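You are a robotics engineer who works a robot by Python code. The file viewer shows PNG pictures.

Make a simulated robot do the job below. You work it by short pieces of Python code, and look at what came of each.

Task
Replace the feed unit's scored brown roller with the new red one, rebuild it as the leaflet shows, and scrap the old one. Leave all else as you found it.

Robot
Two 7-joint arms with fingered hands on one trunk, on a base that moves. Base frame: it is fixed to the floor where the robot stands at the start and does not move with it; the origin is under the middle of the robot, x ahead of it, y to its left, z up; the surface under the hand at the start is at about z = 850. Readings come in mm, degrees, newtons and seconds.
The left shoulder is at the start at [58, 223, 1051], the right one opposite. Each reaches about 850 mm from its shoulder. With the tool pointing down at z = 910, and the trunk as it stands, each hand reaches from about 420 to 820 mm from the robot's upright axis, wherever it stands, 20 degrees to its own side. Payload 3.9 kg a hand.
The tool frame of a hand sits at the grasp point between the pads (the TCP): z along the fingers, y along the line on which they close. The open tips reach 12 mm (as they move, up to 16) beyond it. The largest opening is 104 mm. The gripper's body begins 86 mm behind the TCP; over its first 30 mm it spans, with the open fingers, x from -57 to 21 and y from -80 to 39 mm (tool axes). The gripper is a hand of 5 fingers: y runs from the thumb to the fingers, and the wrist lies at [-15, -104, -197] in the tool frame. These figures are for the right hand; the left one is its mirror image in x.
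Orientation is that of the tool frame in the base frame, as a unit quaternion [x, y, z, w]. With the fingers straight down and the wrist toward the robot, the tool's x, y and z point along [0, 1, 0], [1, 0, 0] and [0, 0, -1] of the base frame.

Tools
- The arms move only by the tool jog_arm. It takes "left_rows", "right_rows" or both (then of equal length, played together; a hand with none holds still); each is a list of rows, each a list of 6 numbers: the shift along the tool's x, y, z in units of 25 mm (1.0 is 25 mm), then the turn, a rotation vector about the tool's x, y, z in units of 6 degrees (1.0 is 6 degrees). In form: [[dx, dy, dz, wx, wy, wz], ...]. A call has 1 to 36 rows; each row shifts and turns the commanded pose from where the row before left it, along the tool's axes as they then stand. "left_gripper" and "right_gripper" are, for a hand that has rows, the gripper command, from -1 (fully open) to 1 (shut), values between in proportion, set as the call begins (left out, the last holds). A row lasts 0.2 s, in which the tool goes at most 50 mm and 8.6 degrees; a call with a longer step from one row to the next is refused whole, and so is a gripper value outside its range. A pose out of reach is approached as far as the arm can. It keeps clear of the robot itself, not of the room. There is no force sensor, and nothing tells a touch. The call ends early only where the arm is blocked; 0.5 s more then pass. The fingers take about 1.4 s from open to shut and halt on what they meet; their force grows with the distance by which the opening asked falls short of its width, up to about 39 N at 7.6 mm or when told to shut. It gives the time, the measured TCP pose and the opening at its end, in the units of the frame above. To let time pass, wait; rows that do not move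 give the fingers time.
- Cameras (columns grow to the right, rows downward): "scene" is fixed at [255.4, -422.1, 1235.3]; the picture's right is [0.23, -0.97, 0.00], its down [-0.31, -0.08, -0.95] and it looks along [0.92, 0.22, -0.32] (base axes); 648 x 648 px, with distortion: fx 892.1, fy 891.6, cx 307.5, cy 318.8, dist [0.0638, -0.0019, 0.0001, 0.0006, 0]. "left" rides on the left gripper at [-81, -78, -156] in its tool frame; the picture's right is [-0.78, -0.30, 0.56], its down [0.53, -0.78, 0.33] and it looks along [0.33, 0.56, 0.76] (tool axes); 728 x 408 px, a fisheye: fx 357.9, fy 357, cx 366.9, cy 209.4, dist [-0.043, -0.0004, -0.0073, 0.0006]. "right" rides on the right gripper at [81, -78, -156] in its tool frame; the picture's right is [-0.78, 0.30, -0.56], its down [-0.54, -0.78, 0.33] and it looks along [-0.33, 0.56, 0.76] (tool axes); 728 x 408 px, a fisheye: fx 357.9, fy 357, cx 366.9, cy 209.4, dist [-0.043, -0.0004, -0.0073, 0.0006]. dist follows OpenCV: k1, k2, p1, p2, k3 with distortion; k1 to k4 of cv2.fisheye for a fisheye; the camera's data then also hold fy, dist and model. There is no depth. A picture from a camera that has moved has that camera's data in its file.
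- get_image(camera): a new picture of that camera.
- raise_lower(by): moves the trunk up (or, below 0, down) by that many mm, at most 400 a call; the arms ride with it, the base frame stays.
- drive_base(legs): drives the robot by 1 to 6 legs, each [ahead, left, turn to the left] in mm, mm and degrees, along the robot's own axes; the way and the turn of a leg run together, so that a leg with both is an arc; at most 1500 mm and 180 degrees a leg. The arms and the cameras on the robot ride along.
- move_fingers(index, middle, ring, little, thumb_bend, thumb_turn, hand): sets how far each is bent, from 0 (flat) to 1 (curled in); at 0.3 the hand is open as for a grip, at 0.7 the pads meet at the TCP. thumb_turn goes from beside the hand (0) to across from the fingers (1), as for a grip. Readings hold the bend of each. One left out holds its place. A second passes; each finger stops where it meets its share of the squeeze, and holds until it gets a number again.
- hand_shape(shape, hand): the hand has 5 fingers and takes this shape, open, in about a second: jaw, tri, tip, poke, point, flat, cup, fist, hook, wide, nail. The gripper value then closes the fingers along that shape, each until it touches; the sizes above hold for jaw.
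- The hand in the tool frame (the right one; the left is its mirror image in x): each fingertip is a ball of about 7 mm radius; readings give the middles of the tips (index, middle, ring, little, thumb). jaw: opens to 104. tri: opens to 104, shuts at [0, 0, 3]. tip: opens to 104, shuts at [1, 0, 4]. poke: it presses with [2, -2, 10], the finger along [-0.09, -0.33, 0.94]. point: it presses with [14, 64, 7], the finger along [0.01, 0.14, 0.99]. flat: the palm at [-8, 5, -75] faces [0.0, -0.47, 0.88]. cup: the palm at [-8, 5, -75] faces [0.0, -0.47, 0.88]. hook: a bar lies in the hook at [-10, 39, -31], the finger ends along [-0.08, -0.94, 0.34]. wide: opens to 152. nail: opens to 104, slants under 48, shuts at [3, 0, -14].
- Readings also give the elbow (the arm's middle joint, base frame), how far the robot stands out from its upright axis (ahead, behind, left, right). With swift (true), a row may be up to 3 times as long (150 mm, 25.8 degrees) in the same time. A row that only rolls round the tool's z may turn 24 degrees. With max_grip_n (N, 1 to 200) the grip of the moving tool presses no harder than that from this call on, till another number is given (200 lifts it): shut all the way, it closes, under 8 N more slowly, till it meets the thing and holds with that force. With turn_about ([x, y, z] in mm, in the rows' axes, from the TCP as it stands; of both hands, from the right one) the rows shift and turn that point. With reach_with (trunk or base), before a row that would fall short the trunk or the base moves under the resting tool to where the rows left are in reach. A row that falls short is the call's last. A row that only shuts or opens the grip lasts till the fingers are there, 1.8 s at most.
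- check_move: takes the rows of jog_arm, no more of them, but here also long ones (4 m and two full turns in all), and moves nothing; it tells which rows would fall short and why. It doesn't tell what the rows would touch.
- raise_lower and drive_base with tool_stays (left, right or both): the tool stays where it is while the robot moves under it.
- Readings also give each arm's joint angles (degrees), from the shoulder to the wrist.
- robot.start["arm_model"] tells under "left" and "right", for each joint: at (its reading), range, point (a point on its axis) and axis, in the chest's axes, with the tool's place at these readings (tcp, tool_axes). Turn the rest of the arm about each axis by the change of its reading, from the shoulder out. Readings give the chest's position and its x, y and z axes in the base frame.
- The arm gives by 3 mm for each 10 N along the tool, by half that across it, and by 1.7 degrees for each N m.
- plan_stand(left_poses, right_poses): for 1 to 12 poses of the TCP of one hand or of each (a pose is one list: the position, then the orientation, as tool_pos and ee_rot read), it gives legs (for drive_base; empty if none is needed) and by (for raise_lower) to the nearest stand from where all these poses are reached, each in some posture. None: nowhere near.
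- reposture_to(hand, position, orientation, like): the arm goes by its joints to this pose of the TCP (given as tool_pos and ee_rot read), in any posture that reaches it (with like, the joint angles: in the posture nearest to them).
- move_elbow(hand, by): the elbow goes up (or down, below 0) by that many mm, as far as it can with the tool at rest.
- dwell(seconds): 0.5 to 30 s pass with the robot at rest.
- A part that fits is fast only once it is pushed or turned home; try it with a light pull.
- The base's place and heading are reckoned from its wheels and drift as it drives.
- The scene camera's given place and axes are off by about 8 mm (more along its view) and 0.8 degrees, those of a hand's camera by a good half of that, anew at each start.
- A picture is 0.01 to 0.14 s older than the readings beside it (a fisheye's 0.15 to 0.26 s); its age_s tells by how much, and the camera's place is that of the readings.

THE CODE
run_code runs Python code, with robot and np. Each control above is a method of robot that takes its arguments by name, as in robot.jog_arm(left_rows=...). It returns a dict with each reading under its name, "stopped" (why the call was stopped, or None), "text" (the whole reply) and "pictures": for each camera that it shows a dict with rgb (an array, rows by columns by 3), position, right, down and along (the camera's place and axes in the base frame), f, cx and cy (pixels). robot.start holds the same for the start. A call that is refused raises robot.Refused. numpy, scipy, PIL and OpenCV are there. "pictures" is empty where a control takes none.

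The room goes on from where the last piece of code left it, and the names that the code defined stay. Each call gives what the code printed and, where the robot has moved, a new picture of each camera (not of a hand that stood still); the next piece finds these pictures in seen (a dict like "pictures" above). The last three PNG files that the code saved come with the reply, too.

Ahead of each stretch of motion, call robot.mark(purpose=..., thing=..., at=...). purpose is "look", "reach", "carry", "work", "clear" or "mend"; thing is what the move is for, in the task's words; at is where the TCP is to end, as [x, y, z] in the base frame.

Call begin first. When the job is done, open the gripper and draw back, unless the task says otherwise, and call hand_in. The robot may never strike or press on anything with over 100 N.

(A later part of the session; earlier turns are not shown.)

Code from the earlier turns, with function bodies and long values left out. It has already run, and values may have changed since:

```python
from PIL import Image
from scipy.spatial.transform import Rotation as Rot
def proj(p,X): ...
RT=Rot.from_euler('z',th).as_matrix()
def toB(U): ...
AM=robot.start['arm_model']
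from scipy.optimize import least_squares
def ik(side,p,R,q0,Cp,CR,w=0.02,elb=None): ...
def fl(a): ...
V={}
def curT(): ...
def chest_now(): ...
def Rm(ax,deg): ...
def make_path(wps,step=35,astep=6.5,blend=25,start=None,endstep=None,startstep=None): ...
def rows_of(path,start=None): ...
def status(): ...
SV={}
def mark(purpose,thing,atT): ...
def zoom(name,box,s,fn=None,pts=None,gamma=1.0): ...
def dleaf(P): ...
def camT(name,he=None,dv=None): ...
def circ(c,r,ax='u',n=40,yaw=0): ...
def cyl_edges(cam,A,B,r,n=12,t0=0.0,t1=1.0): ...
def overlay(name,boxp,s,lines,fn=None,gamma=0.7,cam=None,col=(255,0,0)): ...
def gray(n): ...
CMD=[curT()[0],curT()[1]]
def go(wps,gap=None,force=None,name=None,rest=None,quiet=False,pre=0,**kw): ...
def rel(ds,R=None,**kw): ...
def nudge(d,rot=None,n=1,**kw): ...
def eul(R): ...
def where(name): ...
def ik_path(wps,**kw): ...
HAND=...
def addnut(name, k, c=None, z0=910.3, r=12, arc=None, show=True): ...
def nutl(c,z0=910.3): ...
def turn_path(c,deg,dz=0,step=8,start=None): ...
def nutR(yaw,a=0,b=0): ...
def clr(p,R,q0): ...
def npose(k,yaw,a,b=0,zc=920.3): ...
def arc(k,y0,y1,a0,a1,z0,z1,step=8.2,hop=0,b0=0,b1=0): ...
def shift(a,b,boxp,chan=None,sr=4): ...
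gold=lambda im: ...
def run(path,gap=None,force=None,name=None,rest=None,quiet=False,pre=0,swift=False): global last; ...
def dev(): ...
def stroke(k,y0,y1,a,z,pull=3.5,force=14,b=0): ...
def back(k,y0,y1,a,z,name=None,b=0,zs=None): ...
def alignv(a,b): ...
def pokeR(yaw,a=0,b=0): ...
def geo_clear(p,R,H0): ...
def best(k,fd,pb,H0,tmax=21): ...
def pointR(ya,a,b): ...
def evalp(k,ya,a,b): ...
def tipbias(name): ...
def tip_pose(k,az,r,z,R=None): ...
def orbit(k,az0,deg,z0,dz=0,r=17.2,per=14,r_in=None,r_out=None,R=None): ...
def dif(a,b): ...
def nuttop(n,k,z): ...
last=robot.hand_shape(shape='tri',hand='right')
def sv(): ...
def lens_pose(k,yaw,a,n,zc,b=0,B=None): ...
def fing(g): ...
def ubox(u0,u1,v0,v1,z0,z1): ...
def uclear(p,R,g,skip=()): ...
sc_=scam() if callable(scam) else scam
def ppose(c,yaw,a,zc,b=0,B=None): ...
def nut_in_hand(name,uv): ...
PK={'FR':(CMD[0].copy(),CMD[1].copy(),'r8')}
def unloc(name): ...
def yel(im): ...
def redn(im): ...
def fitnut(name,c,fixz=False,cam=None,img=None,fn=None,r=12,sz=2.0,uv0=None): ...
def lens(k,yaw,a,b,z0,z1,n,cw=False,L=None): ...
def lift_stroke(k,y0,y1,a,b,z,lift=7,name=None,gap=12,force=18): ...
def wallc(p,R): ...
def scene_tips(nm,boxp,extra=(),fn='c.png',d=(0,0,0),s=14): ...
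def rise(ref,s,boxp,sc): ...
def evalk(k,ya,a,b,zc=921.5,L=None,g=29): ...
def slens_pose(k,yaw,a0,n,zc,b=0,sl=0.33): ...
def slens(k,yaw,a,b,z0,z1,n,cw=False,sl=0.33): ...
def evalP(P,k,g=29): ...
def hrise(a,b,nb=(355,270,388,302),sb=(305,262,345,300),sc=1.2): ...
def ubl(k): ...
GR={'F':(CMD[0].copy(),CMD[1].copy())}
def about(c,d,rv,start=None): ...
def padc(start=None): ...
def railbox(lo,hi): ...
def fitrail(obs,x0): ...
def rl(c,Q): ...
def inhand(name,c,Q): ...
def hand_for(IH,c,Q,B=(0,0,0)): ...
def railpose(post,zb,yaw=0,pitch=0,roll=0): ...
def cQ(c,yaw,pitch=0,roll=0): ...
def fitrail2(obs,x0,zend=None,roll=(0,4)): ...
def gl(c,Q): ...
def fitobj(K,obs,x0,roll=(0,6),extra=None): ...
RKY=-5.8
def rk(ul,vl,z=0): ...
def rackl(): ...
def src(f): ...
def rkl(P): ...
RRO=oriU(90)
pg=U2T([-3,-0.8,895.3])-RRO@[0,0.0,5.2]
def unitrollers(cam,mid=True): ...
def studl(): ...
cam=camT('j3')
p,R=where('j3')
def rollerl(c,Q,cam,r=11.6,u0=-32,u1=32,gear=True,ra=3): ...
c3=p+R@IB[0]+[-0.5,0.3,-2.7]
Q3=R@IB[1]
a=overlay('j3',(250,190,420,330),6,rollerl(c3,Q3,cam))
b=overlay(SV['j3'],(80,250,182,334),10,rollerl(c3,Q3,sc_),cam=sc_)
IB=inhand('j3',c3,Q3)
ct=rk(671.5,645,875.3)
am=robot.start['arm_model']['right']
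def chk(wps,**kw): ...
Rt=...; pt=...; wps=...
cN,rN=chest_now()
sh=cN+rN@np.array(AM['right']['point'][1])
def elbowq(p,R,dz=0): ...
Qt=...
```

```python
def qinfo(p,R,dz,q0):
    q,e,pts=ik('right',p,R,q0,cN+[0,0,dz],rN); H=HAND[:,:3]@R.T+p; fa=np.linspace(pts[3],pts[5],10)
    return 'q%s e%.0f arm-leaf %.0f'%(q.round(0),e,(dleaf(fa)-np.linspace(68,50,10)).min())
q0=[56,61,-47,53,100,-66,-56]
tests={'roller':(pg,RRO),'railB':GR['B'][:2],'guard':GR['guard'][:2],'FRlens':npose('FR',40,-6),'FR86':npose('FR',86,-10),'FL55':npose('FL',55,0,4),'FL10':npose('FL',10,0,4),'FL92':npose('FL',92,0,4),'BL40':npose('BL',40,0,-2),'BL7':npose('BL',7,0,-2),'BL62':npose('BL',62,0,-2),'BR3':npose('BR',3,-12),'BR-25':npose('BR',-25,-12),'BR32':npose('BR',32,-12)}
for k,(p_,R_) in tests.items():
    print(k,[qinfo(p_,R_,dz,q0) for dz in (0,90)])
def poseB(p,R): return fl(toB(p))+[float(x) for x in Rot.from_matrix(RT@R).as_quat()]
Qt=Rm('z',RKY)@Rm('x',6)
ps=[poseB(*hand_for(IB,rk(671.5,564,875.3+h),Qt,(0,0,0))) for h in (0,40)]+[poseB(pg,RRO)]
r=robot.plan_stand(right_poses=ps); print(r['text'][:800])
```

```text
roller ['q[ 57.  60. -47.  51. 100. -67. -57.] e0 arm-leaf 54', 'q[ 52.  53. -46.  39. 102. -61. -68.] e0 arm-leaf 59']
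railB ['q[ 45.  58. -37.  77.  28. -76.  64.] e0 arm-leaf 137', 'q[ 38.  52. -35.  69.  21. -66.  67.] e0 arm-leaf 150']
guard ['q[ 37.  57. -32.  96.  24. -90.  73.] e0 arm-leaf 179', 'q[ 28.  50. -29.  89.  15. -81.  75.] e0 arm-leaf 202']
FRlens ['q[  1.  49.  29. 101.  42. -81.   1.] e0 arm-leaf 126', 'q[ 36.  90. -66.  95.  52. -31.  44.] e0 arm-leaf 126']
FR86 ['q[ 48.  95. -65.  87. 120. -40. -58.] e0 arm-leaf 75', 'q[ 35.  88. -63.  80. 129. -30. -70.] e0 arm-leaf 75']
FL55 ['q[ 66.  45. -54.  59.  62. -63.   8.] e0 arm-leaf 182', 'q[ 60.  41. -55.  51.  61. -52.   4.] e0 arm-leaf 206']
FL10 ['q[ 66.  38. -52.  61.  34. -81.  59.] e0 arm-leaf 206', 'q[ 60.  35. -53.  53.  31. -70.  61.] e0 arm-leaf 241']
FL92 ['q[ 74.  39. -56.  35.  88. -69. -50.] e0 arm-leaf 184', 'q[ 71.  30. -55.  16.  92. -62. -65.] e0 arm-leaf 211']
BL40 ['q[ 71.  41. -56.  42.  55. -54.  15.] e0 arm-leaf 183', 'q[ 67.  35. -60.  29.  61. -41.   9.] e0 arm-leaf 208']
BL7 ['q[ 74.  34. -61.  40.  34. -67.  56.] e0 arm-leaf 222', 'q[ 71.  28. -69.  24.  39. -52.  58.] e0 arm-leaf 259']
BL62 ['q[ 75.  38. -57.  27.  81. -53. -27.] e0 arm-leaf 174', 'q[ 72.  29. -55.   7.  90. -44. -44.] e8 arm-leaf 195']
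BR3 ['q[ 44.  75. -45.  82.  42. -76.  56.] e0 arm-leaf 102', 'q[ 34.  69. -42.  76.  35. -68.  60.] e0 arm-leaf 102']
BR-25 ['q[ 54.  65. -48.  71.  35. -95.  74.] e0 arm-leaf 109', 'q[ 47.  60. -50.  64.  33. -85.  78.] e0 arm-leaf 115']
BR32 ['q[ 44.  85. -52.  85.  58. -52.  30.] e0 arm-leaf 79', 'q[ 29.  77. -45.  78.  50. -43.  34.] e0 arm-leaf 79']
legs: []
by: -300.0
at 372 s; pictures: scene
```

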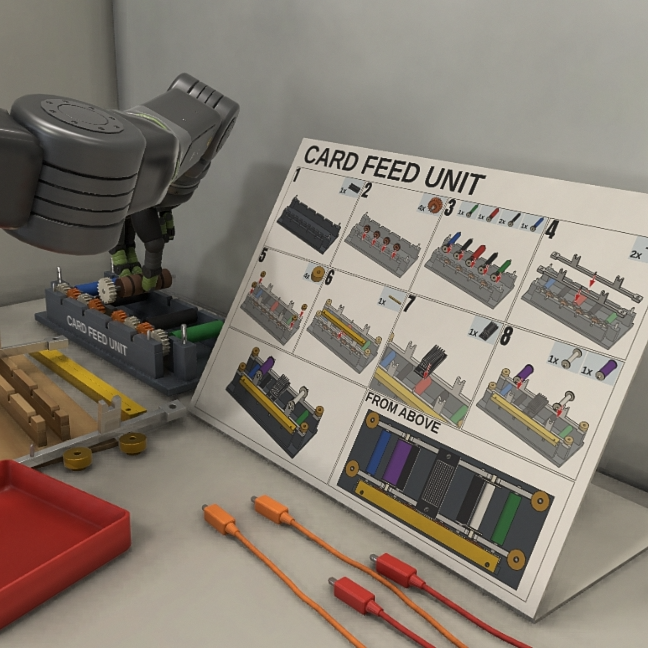

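```python
print(last['text'][:2500]); print(); print([k for k in last.keys()]); print(robot.start['text'][:1500] if 'text' in robot.start else robot.start.keys())
```

```text
t: 372.1
left_tool_pos: [657.5, 578.0, 504.1]
left_ee_rot: [-0.186, 0.812, -0.483, 0.268]
left_finger_gap: 103.5
left_shape: jaw
left_bend: [0.3, 0.3, 0.3, 0.3, 0.3, 0.97]
left_fingertips: [[-6.0, 58.1, 2.4], [10.8, 59.2, 4.0], [27.3, 59.9, -0.3], [42.8, 56.2, -19.2], [-0.1, -59.0, 2.4]]
left_joint angles: [-22.3, 10.8, 2.7, 68.4, 63.6, -38.1, 56.1]
left_elbow: [349.3, 556.3, 895.3]
right_tool_pos: [1211.1, 1.9, 934.0]
right_ee_rot: [0.301, 0.953, 0.0, 0.0]
right_finger_gap: 20.6
right_shape: tri
right_bend: [0.62, 0.62, 1.0, 1.0, 0.63, 1.0]
right_fingertips: [[9.3, 16.8, 3.5], [-8.1, 16.5, 2.6], [-26.6, -5.0, -66.0], [-37.4, -4.9, -71.5], [1.0, -16.2, 2.3]]
right_joint angles: [59.4, 62.5, -46.8, 55.1, 99.0, -69.4, -53.3]
right_elbow: [859.1, -104.0, 1123.4]
right joints allow a turn about the tool's z of: [170.0, -20.0]
trunk travel left (down, up): [-314.0, 78.0]
robot x, y, heading: [538.3, 319.5, 19.5]
stands out: [585.0, 361.0, 383.0, 655.0]
chest position: [513.8, 310.2, 1197.7]
chest axes: [[0.9417, 0.3357, -0.0237], [-0.3358, 0.9419, 0.0015], [0.0228, 0.0066, 0.9997]]

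['stopped', 'text', 't', 'left_tool_pos', 'left_ee_rot', 'left_finger_gap', 'left_shape', 'left_bend', 'left_fingertips', 'left_joint angles', 'left_elbow', 'right_tool_pos', 'right_ee_rot', 'right_finger_gap', 'right_shape', 'right_bend', 'right_fingertips', 'right_joint angles', 'right_elbow', "right joints allow a turn about the tool's z of", 'trunk travel left (down, up)', 'robot x, y, heading', 'stands out', 'chest position', 'chest axes', 'pictures']
t: 0.0
left_tool_pos: [449.7, 229.1, 1009.8]
left_ee_rot: [0.707, 0.707, -0.001, -0.001]
left_finger_gap: 103.5
left_shape: jaw
left_bend: [0.3, 0.3, 0.3, 0.3, 0.3, 0.97]
left_fingertips: [[-6.0, 58.1, 2.4], [10.8, 59.2, 4.0], [27.3, 59.9, -0.3], [42.8, 56.2, -19.2], [-0.1, -59.0, 2.4]]
left_joint angles: [84.2, 48.6, -35.4, 125.3, 67.9, -115.3, 55.6]
left_elbow: [281.1, 461.2, 1009.8]
right_tool_pos: [582.3, -207.7, 1009.7]
right_ee_rot: [0.707, 0.707, 0.0, -0.001]
right_finger_gap: 103.4
right_shape: jaw
right_bend: [0.3, 0.3, 0.3, 0.3, 0.3, 0.97]
right_fingertips: [[6.2, 57.4, 3.0], [-11.4, 58.8, 4.5], [-27.2, 58.1, 0.0], [-43.0, 56.8, -18.6], [-0.3, -59.0, 2.2]]
right_joint angles: [95.8, 40.3, -54.7, 97.1, -119.3, 98.8, -135.1]
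right_elbow: [315.5, -422.7, 1044.4]
trunk travel left (down, up): [-175.0, 216.0]
robot x, y, heading: [1.6, 3.3, 0.0]
stands out: [659.0, 423.0, 540.0, 502.0]
chest position: [20.3, 1.0, 1057.6]
chest axes: [[0.9857, 0.0, -0.1687], [0.0, 1.0, -0.0002], [0.1687, 0.0002, 0.9857]]
at 372 s; pictures: none, as the robot has not moved
```

```python
def trunk(by,**kw):
    global last
    p0,R0=curT(); d=p0-CMD[0]; dR=CMD[1]@R0.T
    last=robot.raise_lower(by=by,**kw)
    p1,R1=curT(); CMD[0]=p1-d; CMD[1]=dR@R1
    status(); print(last['trunk travel left (down, up)'],'moved',p1-p0,np.degrees(Rot.from_matrix(R1@R0.T).as_rotvec()))
trunk(76)
cN,rN=chest_now(); print(cN+rN@np.array(AM['right']['point'][1]))
Qt=Rm('z',RKY)@Rm('x',12); pt,Rt=hand_for(IB,ct,Qt,(1,-2,0.5))
wps=[(np.array([720,640,965.]),Rt),(pt+[0,0,55],Rt),(pt+[0,0,24],Rt)]
ik_path(wps); chk(wps+[(pt,Rt)])
pr,Rr=hand_for(IB,rk(671.5,564,875.3),Qt,(1,-2,0.5))
chk(wps+[(pt,Rt),(pt+[0,0,35],Rt),(pr+[0,0,35],Rr),(pr,Rr),(pr+[0,0,45],Rr)]);
```

```text
t 373.6 TCP [ 991.74  695.14 1008.4 ] yaw/roll/pitch [89.73 -0.14  0.08] gap 20.6 stopped None
  q [50.1, 53.4, -20.5, 52.5, 79.8, -79.2, -54.4] elbow [ 754.39  432.38 1162.2 ] chest [ 241.16  542.19 1274.7 ]
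  tips [[9.3, 16.8, 3.5], [-8.1, 16.5, 2.6], [-26.6, -5.0, -66.0], [-37.4, -4.9, -71.5], [1.0, -16.2, 2.3]] [0.62, 0.62, 1.0, 1.0, 0.63, 1.0]
[-390.0, 2.0] moved [-0.46  0.66 74.4 ] [-0.14  0.08 -0.11]
[ 444.79  443.35 1274.66]
14 rows; leaflet 101 wall 70 ikerr 0.0 end q [-38.  38.  15. 134.  53. -49. -18.] elbow [ 531.  211. 1060.]
14 every row is in reach
right fingertips at the last pose, as now bent (base frame): [[894.0, 169.0, 881.0], [907.0, 158.0, 882.0], [897.0, 119.0, 945.0], [905.0, 111.0, 950.0], [879.0, 139.0, 876.0]]
20 every row is in reach
right fingertips at the last pose, as now bent (base frame): [[841.0, 107.0, 926.0], [854.0, 96.0, 927.0], [844.0, 57.0, 990.0], [852.0, 50.0, 995.0], [826.0, 77.0, 921.0]]
at 374 s; pictures: scene, right, left
```

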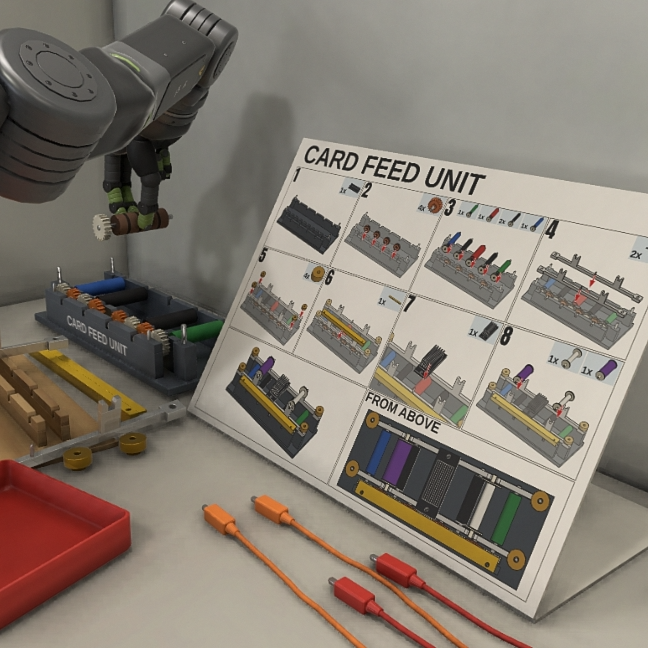

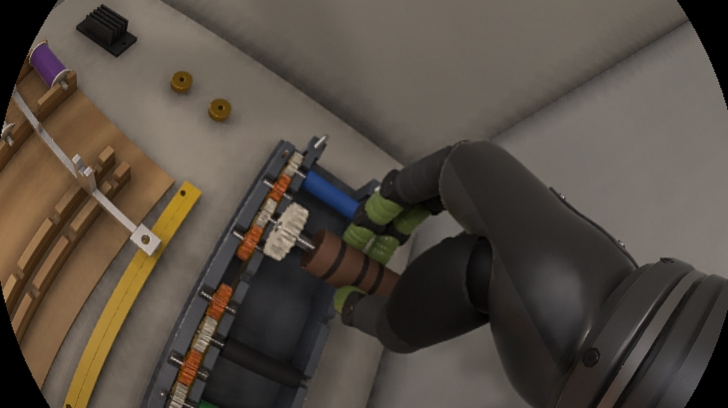

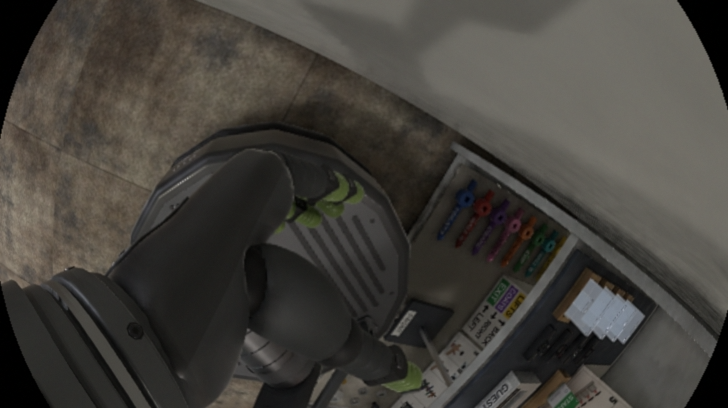

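```python
mark('carry','scored brown roller',pt)
go(wps,name='j4',step=38)
cam=camT('j4'); p,R=where('j4')
print(shift(SV['r0'],SV['j4'],(305,150,400,200),None,sr=3))
def slotl(vl): return [np.array([rk(ul+d,vl+s,z) for d,s,z in ((-3.5,-3.6,881),(3.5,-3.6,881),(3.5,3.6,881),(-3.5,3.6,881),(-3.5,-3.6,881))]) for ul in (633,710)]
overlay('j4',(150,130,520,408),4,rollerl(p+R@IB[0],R@IB[1],cam)+rackl()+sum([slotl(v_) for v_ in (565,605,645,685,725)],[]),'a.png')
```

```text
t 376.7 TCP [645.13 630.26 905.7 ] yaw/roll/pitch [84.44 11.84 -1.29] gap 20.8 stopped None
  q [-40.0, 41.8, 15.6, 133.4, 54.1, -44.8, -16.9] elbow [ 546.37  203.26 1079.7 ] chest [ 237.69  542.09 1276.8 ]
  tips [[9.2, 18.1, 3.8], [-9.4, 17.3, 2.5], [-26.6, -5.0, -66.0], [-37.4, -4.9, -71.5], [1.4, -15.1, 1.8]] [0.62, 0.62, 1.0, 1.0, 0.62, 1.0]
  read-cmd [ 2.67 -5.05  0.8 ] [ 0.01 -0.08  0.18]
Traceback (most recent call last):
  File "code51", line 33, in where
    p,R=tcpM(name); print(name,'true',p,eul(R),'true-cmd',p-CM[name][0],np.degrees(Rot.from_matrix(R@CM[name][1].T).as_rotvec())); return p,R
        ~~~~^^^^^^
  File "code30", line 37, in tcpM
    c=camT(name); ct=camTool(); R=Rcam(c)@Rcam(ct).T
                     ~~~~~~~^^
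  File "code18", line 21, in camTool
    return camfrom(M0T+M0R@he[:3],M0R@Rot.from_rotvec(np.radians(he[3:])).as_matrix())
  File "code18", line 12, in camfrom
    c=dict(base or Rr); c['position']=pos; c['right'],c['down'],c['along']=R.T; return c
ValueError: dictionary update sequence element #0 has length 3; 2 is required
at 377 s; pictures: scene, right
```

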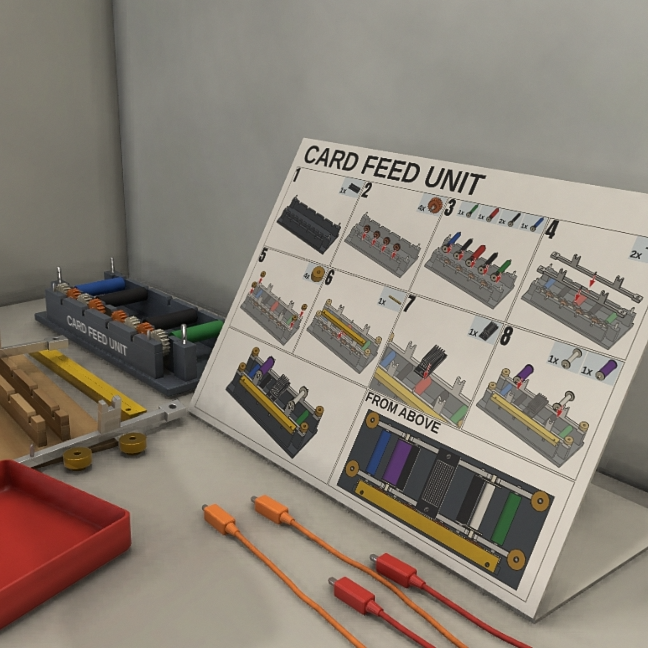

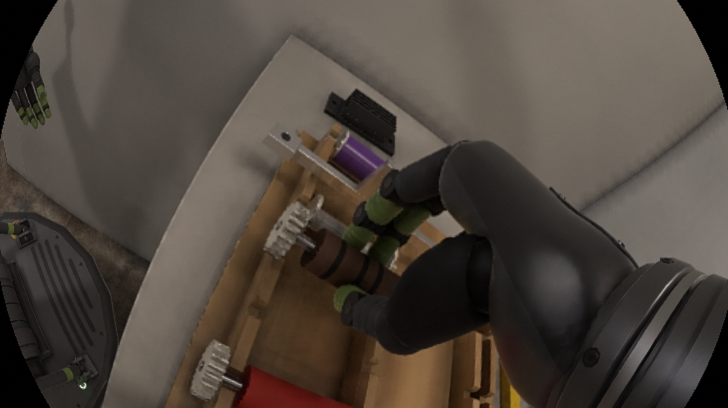

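```python
RredH=Rr; Rr=V['v1'][0]
import types,builtins
G_=globals(); used=set()
def names(co):
    s=set(co.co_names)
    for c in co.co_consts:
        if isinstance(c,types.CodeType): s|=names(c)
    return s
for k_,f_ in list(G_.items()):
    if isinstance(f_,types.FunctionType) and f_.__code__.co_filename.startswith('code'):
        used|={n for n in names(f_.__code__) if n in G_ and not callable(G_[n]) and not isinstance(G_[n],types.ModuleType)}
print(sorted(used))
cam=camT('j4'); p,R=where('j4')
print(shift(SV['r0'],SV['j4'],(305,150,400,200),None,sr=3))
def slotl(vl): return [np.array([rk(ul+d,vl+s,z) for d,s,z in ((-3.5,-3.6,881),(3.5,-3.6,881),(3.5,3.6,881),(-3.5,3.6,881),(-3.5,-3.6,881))]) for ul in (633,710)]
overlay('j4',(170,110,520,408),4,rollerl(p+R@IB[0],R@IB[1],cam)+rackl()+sum([slotl(v_) for v_ in (565,605,645,685,725)],[]),'a.png')
zoom('j4',(180,180,420,408),6,'b.png',gamma=0.6)
```

```text
['AM', 'BN', 'CAM_R', 'CAM_T', 'CM', 'CMD', 'CR', 'Cp', 'DV', 'FD', 'FD2', 'GUARD', 'HAND', 'HE', 'HPOINT', 'L11', 'LEAF', 'M0R', 'M0T', 'MV', 'NUT', 'OBS', 'OFF', 'PB2', 'PT', 'RA', 'RAIL', 'RK', 'RKO', 'RKY', 'RN', 'RT', 'Rr', 'SD', 'SOBS', 'STALE', 'SV', 'T', 'TB', 'TIPS', 'TOBS', 'TURN', 'UBX', 'UO', 'UR', 'V', 'WT', '_cc', 'cN', 'c_', 'last', 'q00', 'rN', 'r_', 'robot', 'sc', 'sc_', 'seen', 'x']
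j4 true [645.13 630.26 905.7 ] [84.44 11.84 -1.29] true-cmd [ 2.67 -5.05  0.8 ] [ 0.01 -0.08  0.18]
(0.0, 0.0, 1.0)
at 377 s; pictures: a.png, b.png
```

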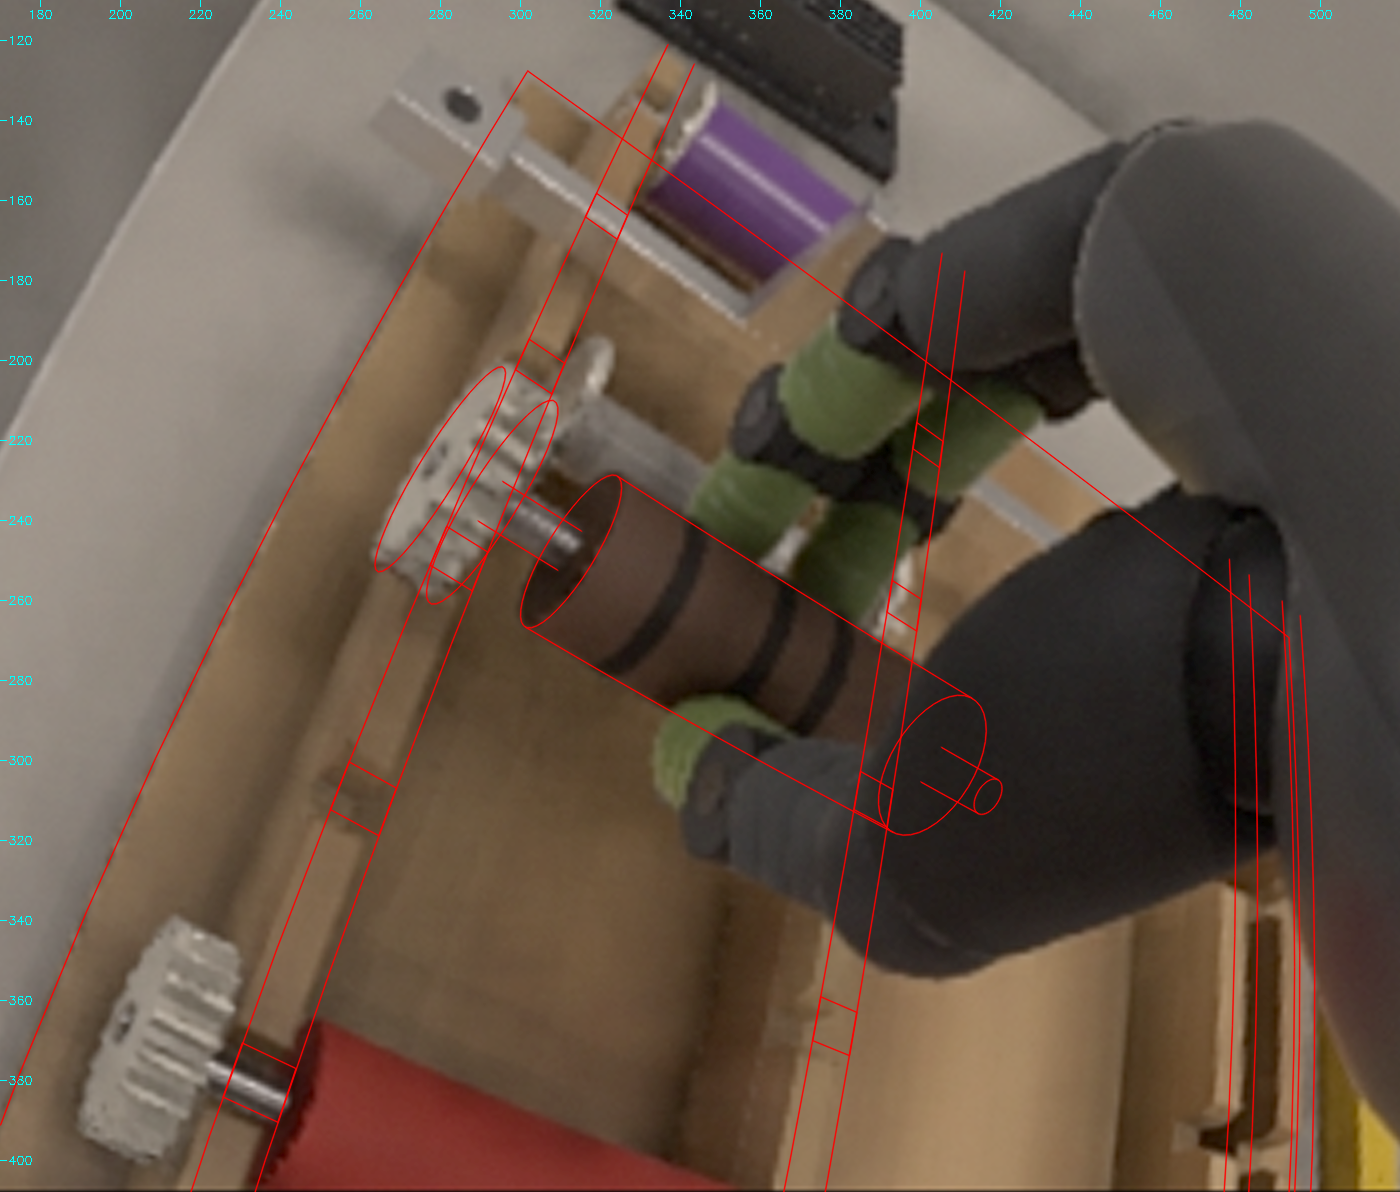

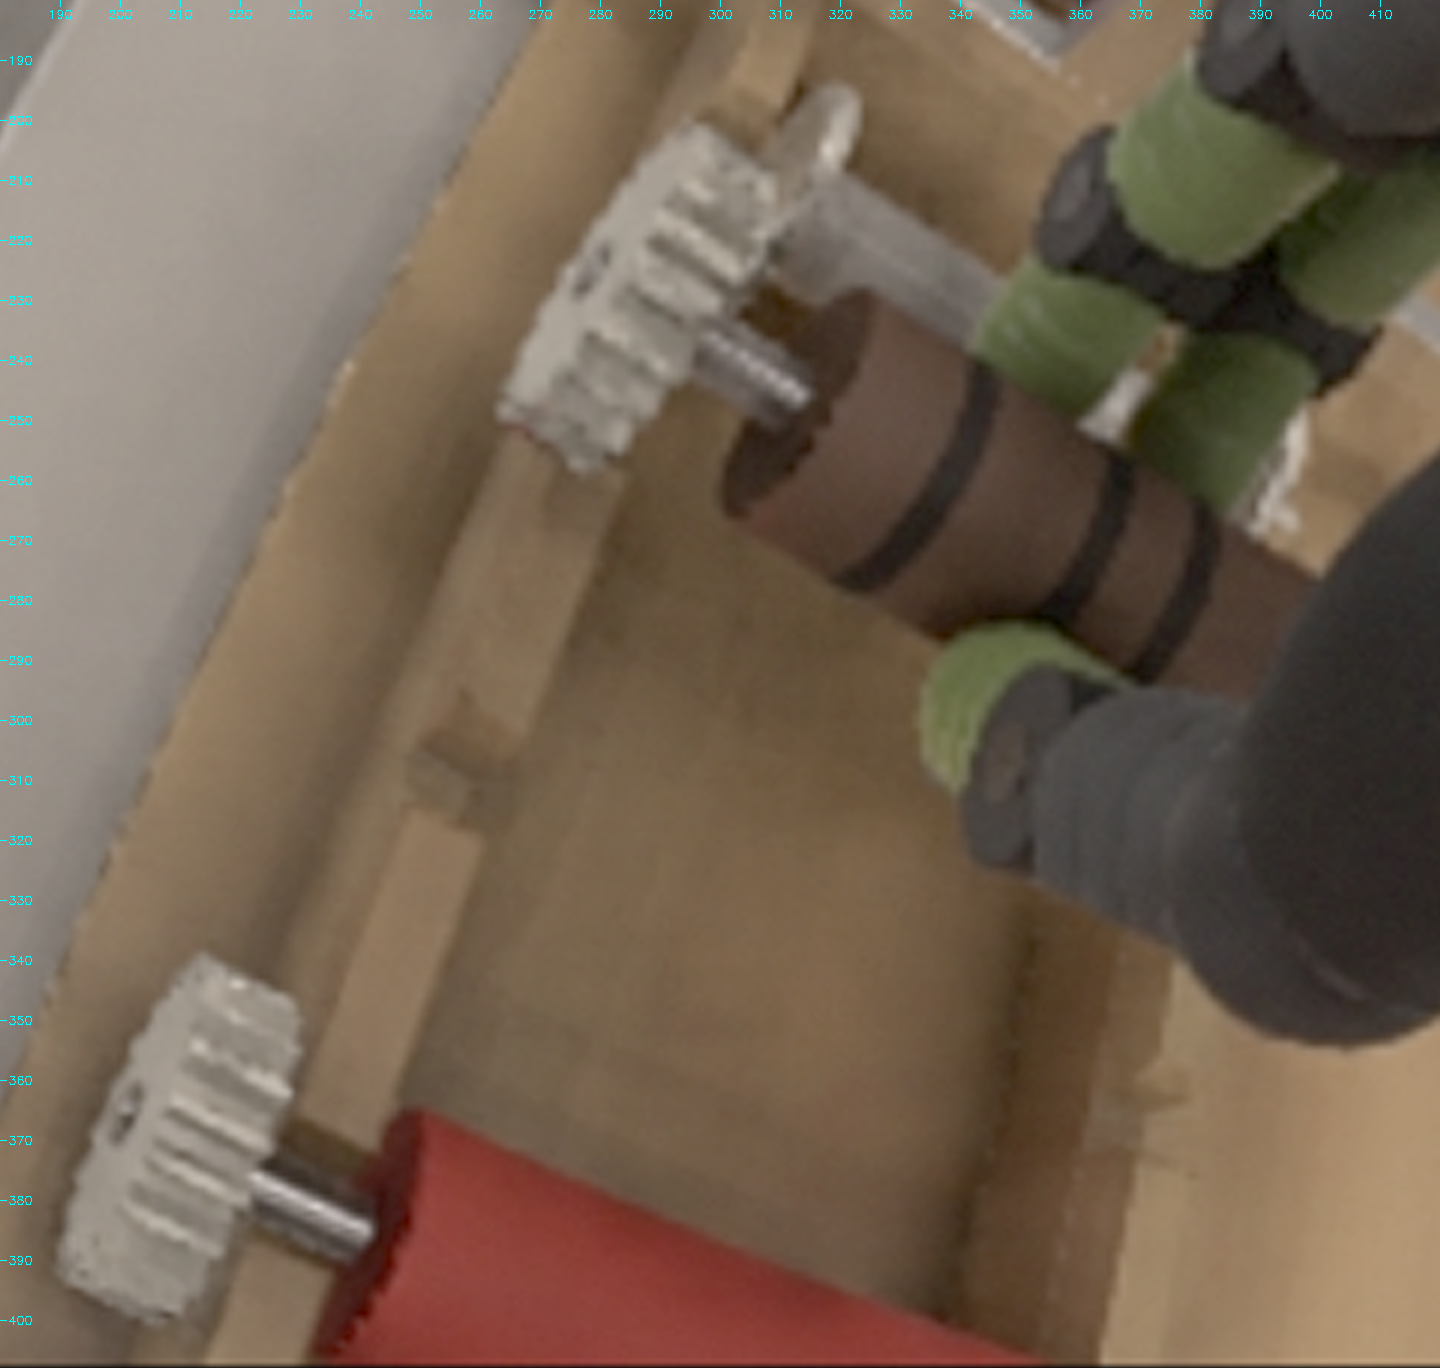

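```python
Qk=Rm('z',RKY)
pts=[(rk(629.5,601.4,881),(249,314.5)),(rk(636.5,601.4,881),(260.3,319)),(rk(629.5,568.6,881),(228.3,366)),(rk(636.5,568.6,881),(241.5,371)),
     (rk(629.5,688.6,881),(300.5,195)),(rk(636.5,688.6,881),(310,199.5)),
     (rk(706.5,601.4,881),(368,370.5)),(rk(713.5,601.4,881),(376.5,373.5)),(rk(671.5-52.5,565,875.3),(200.5,365.5))]
def f(x): return np.concatenate([proj(cam,P+x)[0]-uv for P,uv in pts])
s_=least_squares(f,[0,0,0],loss='soft_l1'); off=s_.x; print(off,Qk.T@off,f(off).round(1))
Lr=rollerl(rk(671.5,565,875.3)+off,Qk,cam)
overlay('j4',(170,170,420,408),5.5,Lr+[l+off for l in rackl()+sum([slotl(v_) for v_ in (565,605,645,685,725)],[])],'a.png')
```

```text
[-0.88  1.35 -3.35] [-1.01  1.25 -3.35] [ 0.2 -3.6  0.8 -1.6 -1.   2.1 -1.   3.5 -1.6  0.2 -2.3  1.7  0.4 -2.   1.1 -1.2  1.6  0.4]
at 377 s; pictures: a.png
```

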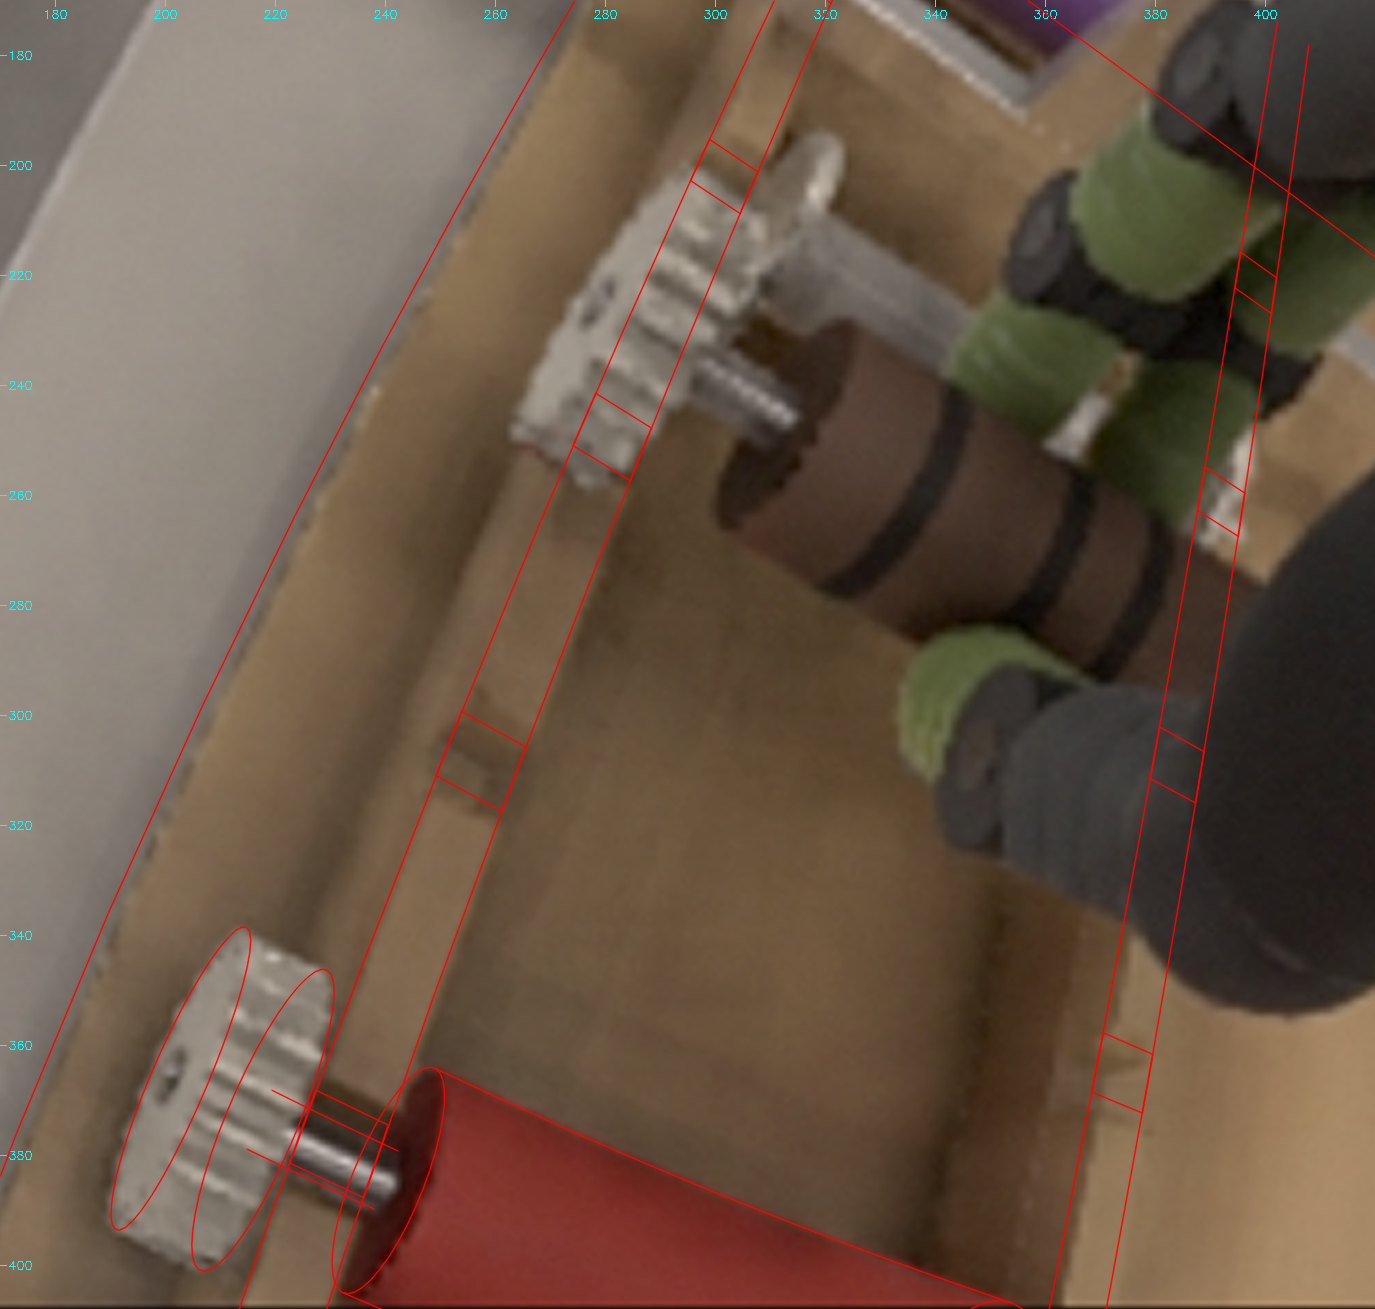

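```python
cb=p+R@IB[0]; tgt=rk(671.5,645,875.3)+off; d=tgt-cb; print(cb,tgt,d, Rot.from_matrix(R@IB[1]).as_euler('ZYX',degrees=True))
rel([[d[0],d[1],-9],d+[0,0,1.0]],step=10,endstep=3,blend=4,name='j5')
cam=camT('j5'); p,R=where('j5')
overlay('j5',(170,170,420,408),5.5,rollerl(p+R@IB[0],R@IB[1],cam)+rollerl(rk(671.5,565,875.3)+off,Qk,cam)+[l+off for l in sum([slotl(v_) for v_ in (565,605,645,685,725)],[])],'a.png')
```

```text
[649.73 632.87 899.61] [647.19 637.25 871.95] [ -2.54   4.38 -27.65] [-5.62 -0.08 12.02]
t 378.4 TCP [641.26 634.75 880.8 ] yaw/roll/pitch [84.28 11.99 -1.39] gap 20.8 stopped None
  q [-38.2, 39.4, 11.3, 130.2, 51.7, -42.9, -19.1] elbow [ 534.16  211.32 1067.4 ] chest [ 240.02  541.03 1276.1 ]
  tips [[9.7, 17.8, 4.2], [-9.4, 17.3, 2.5], [-26.6, -5.0, -66.0], [-37.4, -4.9, -71.5], [1.4, -15.1, 1.8]] [0.62, 0.62, 1.0, 1.0, 0.62, 1.0]
  read-cmd [ 1.34 -4.93  2.55] [ 0.16 -0.14  0.03]
j5 true [641.26 634.75 880.8 ] [84.28 11.99 -1.39] true-cmd [ 1.34 -4.93  2.55] [ 0.16 -0.14  0.03]
at 378 s; pictures: scene, right, a.png
```

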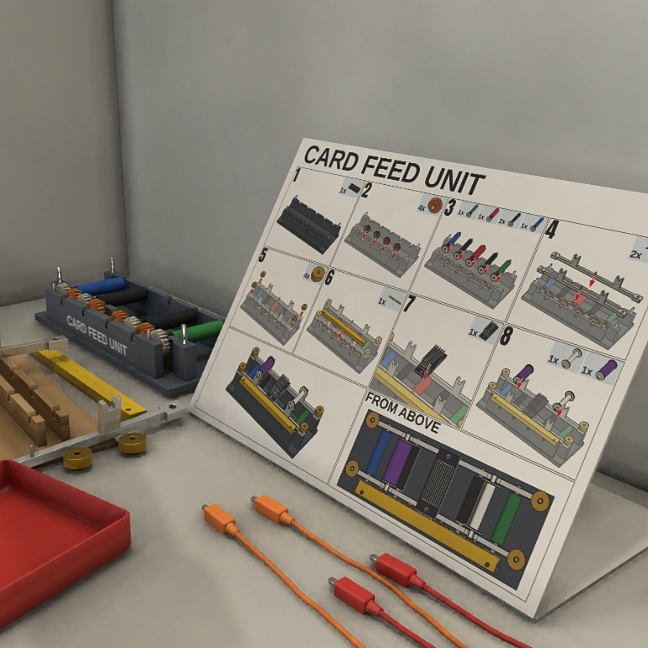

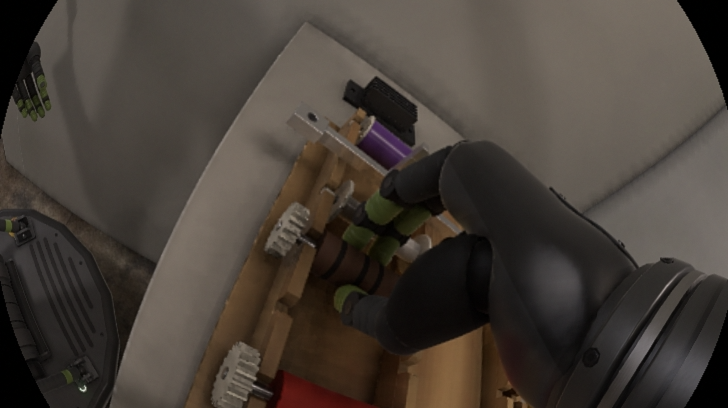

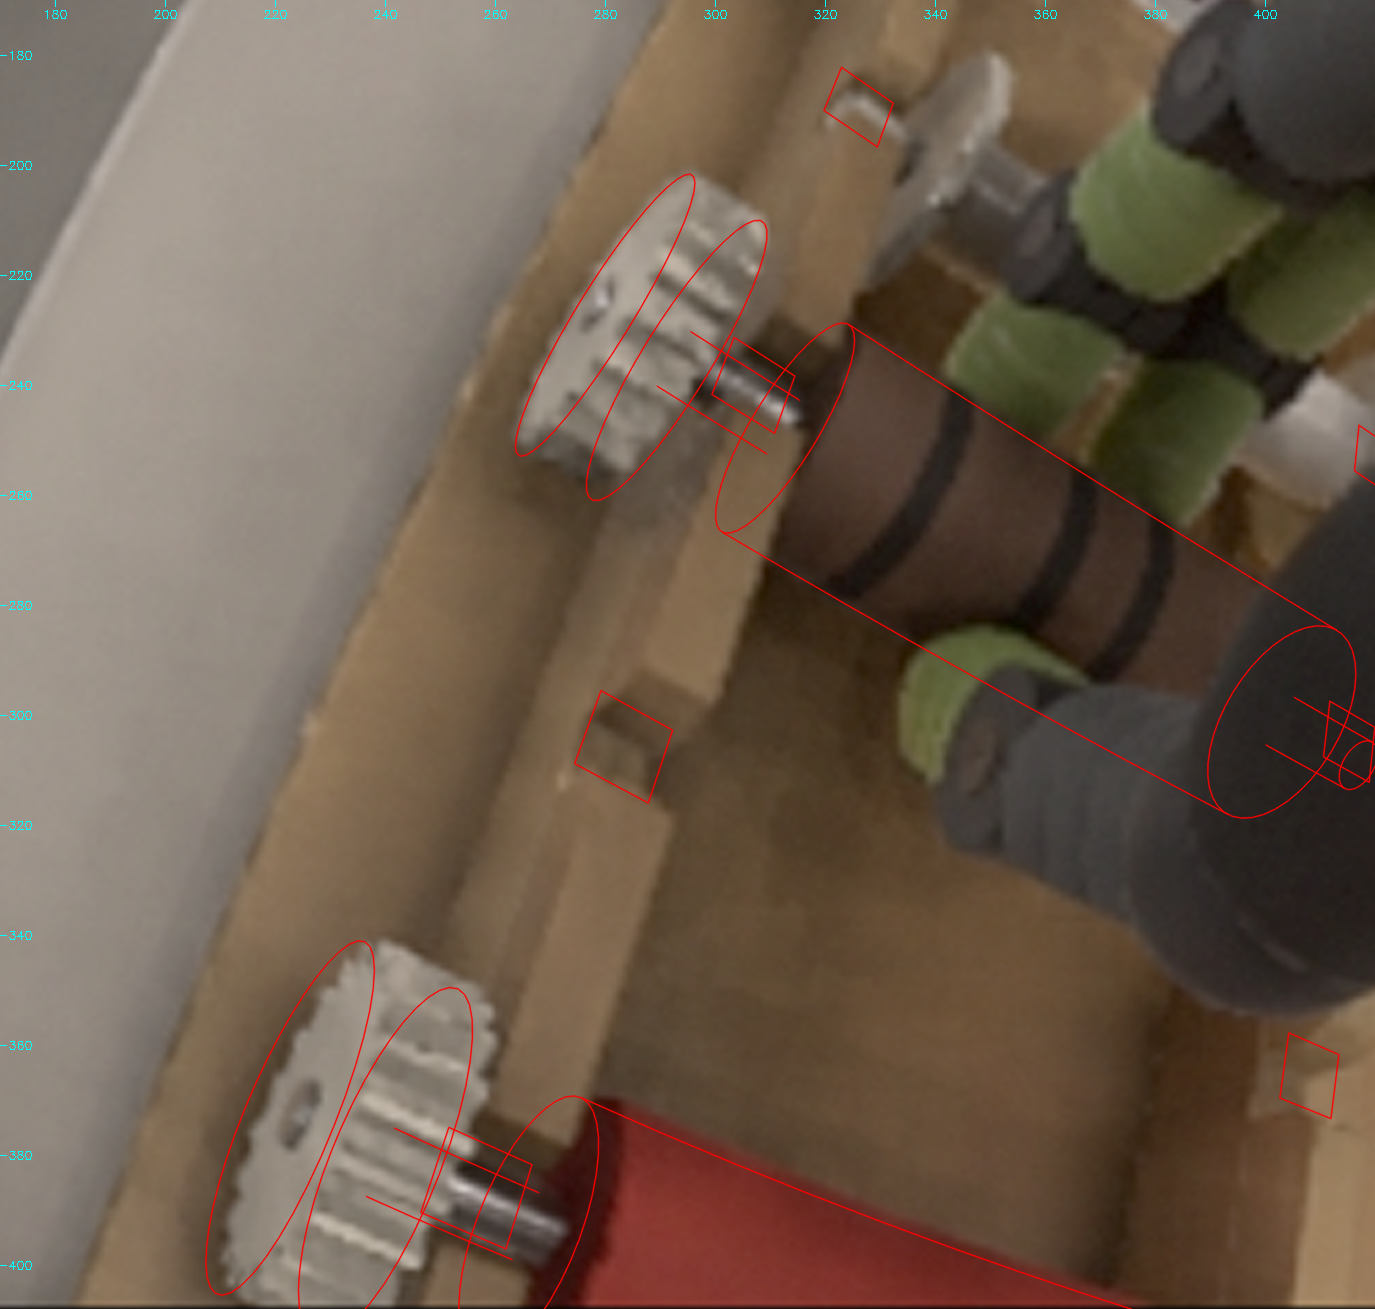

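```python
mark('clear','scored brown roller',CMD[0]+[0,0,30])
nudge([0,-0.5,-0.5],n=1,gap=30,rest=2,name='j6',quiet=True)
PK['brown']=(CMD[0].copy(),CMD[1].copy(),'j6')
cam=camT('j6')
overlay('j6',(170,170,420,408),5,rollerl(p+R@IB[0],R@IB[1],cam),'b.png')
dv_=rk(671.5,565)-rk(671.5,645)
pR=CMD[0]+dv_+[0.8,0.5,-0.5]
mark('reach','new red roller',pR)
wps=[(CMD[0]+[0,0,36],None),(pR+[0,0,36],None),(pR+[0,0,22],None)]
chk(wps)
path=make_path(wps,start=CMD,step=25,blend=12)
run(path[:3],quiet=True)
run(path[3:],gap=36,name='k0')
cam=camT('k0'); p,R=where('k0')
overlay('k0',(200,150,450,388),5.5,rollerl(rk(671.5,565,875.3)+off,Qk,cam)+rollerl(rk(671.5,645,875.3)+off,Qk,cam)+[l+off for l in sum([slotl(v_) for v_ in (525,565,605,645)],[])],'a.png')
```

```text
6 every row is in reach
right fingertips at the last pose, as now bent (base frame): [[846.0, 116.0, 900.0], [860.0, 105.0, 900.0], [845.0, 62.0, 955.0], [853.0, 54.0, 960.0], [825.0, 78.0, 892.0]]
t 383.1 TCP [633.13 557.27 900.3 ] yaw/roll/pitch [84.28 11.99 -1.39] gap 34.5 stopped None
  q [-56.5, 33.4, 29.1, 134.7, 69.8, -42.1, -37.8] elbow [ 473.87  163.17 1111.5 ] chest [ 239.61  540.74 1274.7 ]
  tips [[8.8, 24.7, 4.1], [-8.1, 24.6, 4.0], [-25.5, -6.8, -55.0], [-35.8, -7.2, -61.9], [-0.2, -26.0, 3.0]] [0.56, 0.56, 0.95, 0.96, 0.57, 1.0]
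  read-cmd [ 0.5  -2.83  1.05] [ 0.16 -0.14  0.03]
k0 true [633.13 557.27 900.3 ] [84.28 11.99 -1.39] true-cmd [ 0.5  -2.83  1.05] [ 0.16 -0.14  0.03]
at 383 s; pictures: scene, right, b.png, a.png
```

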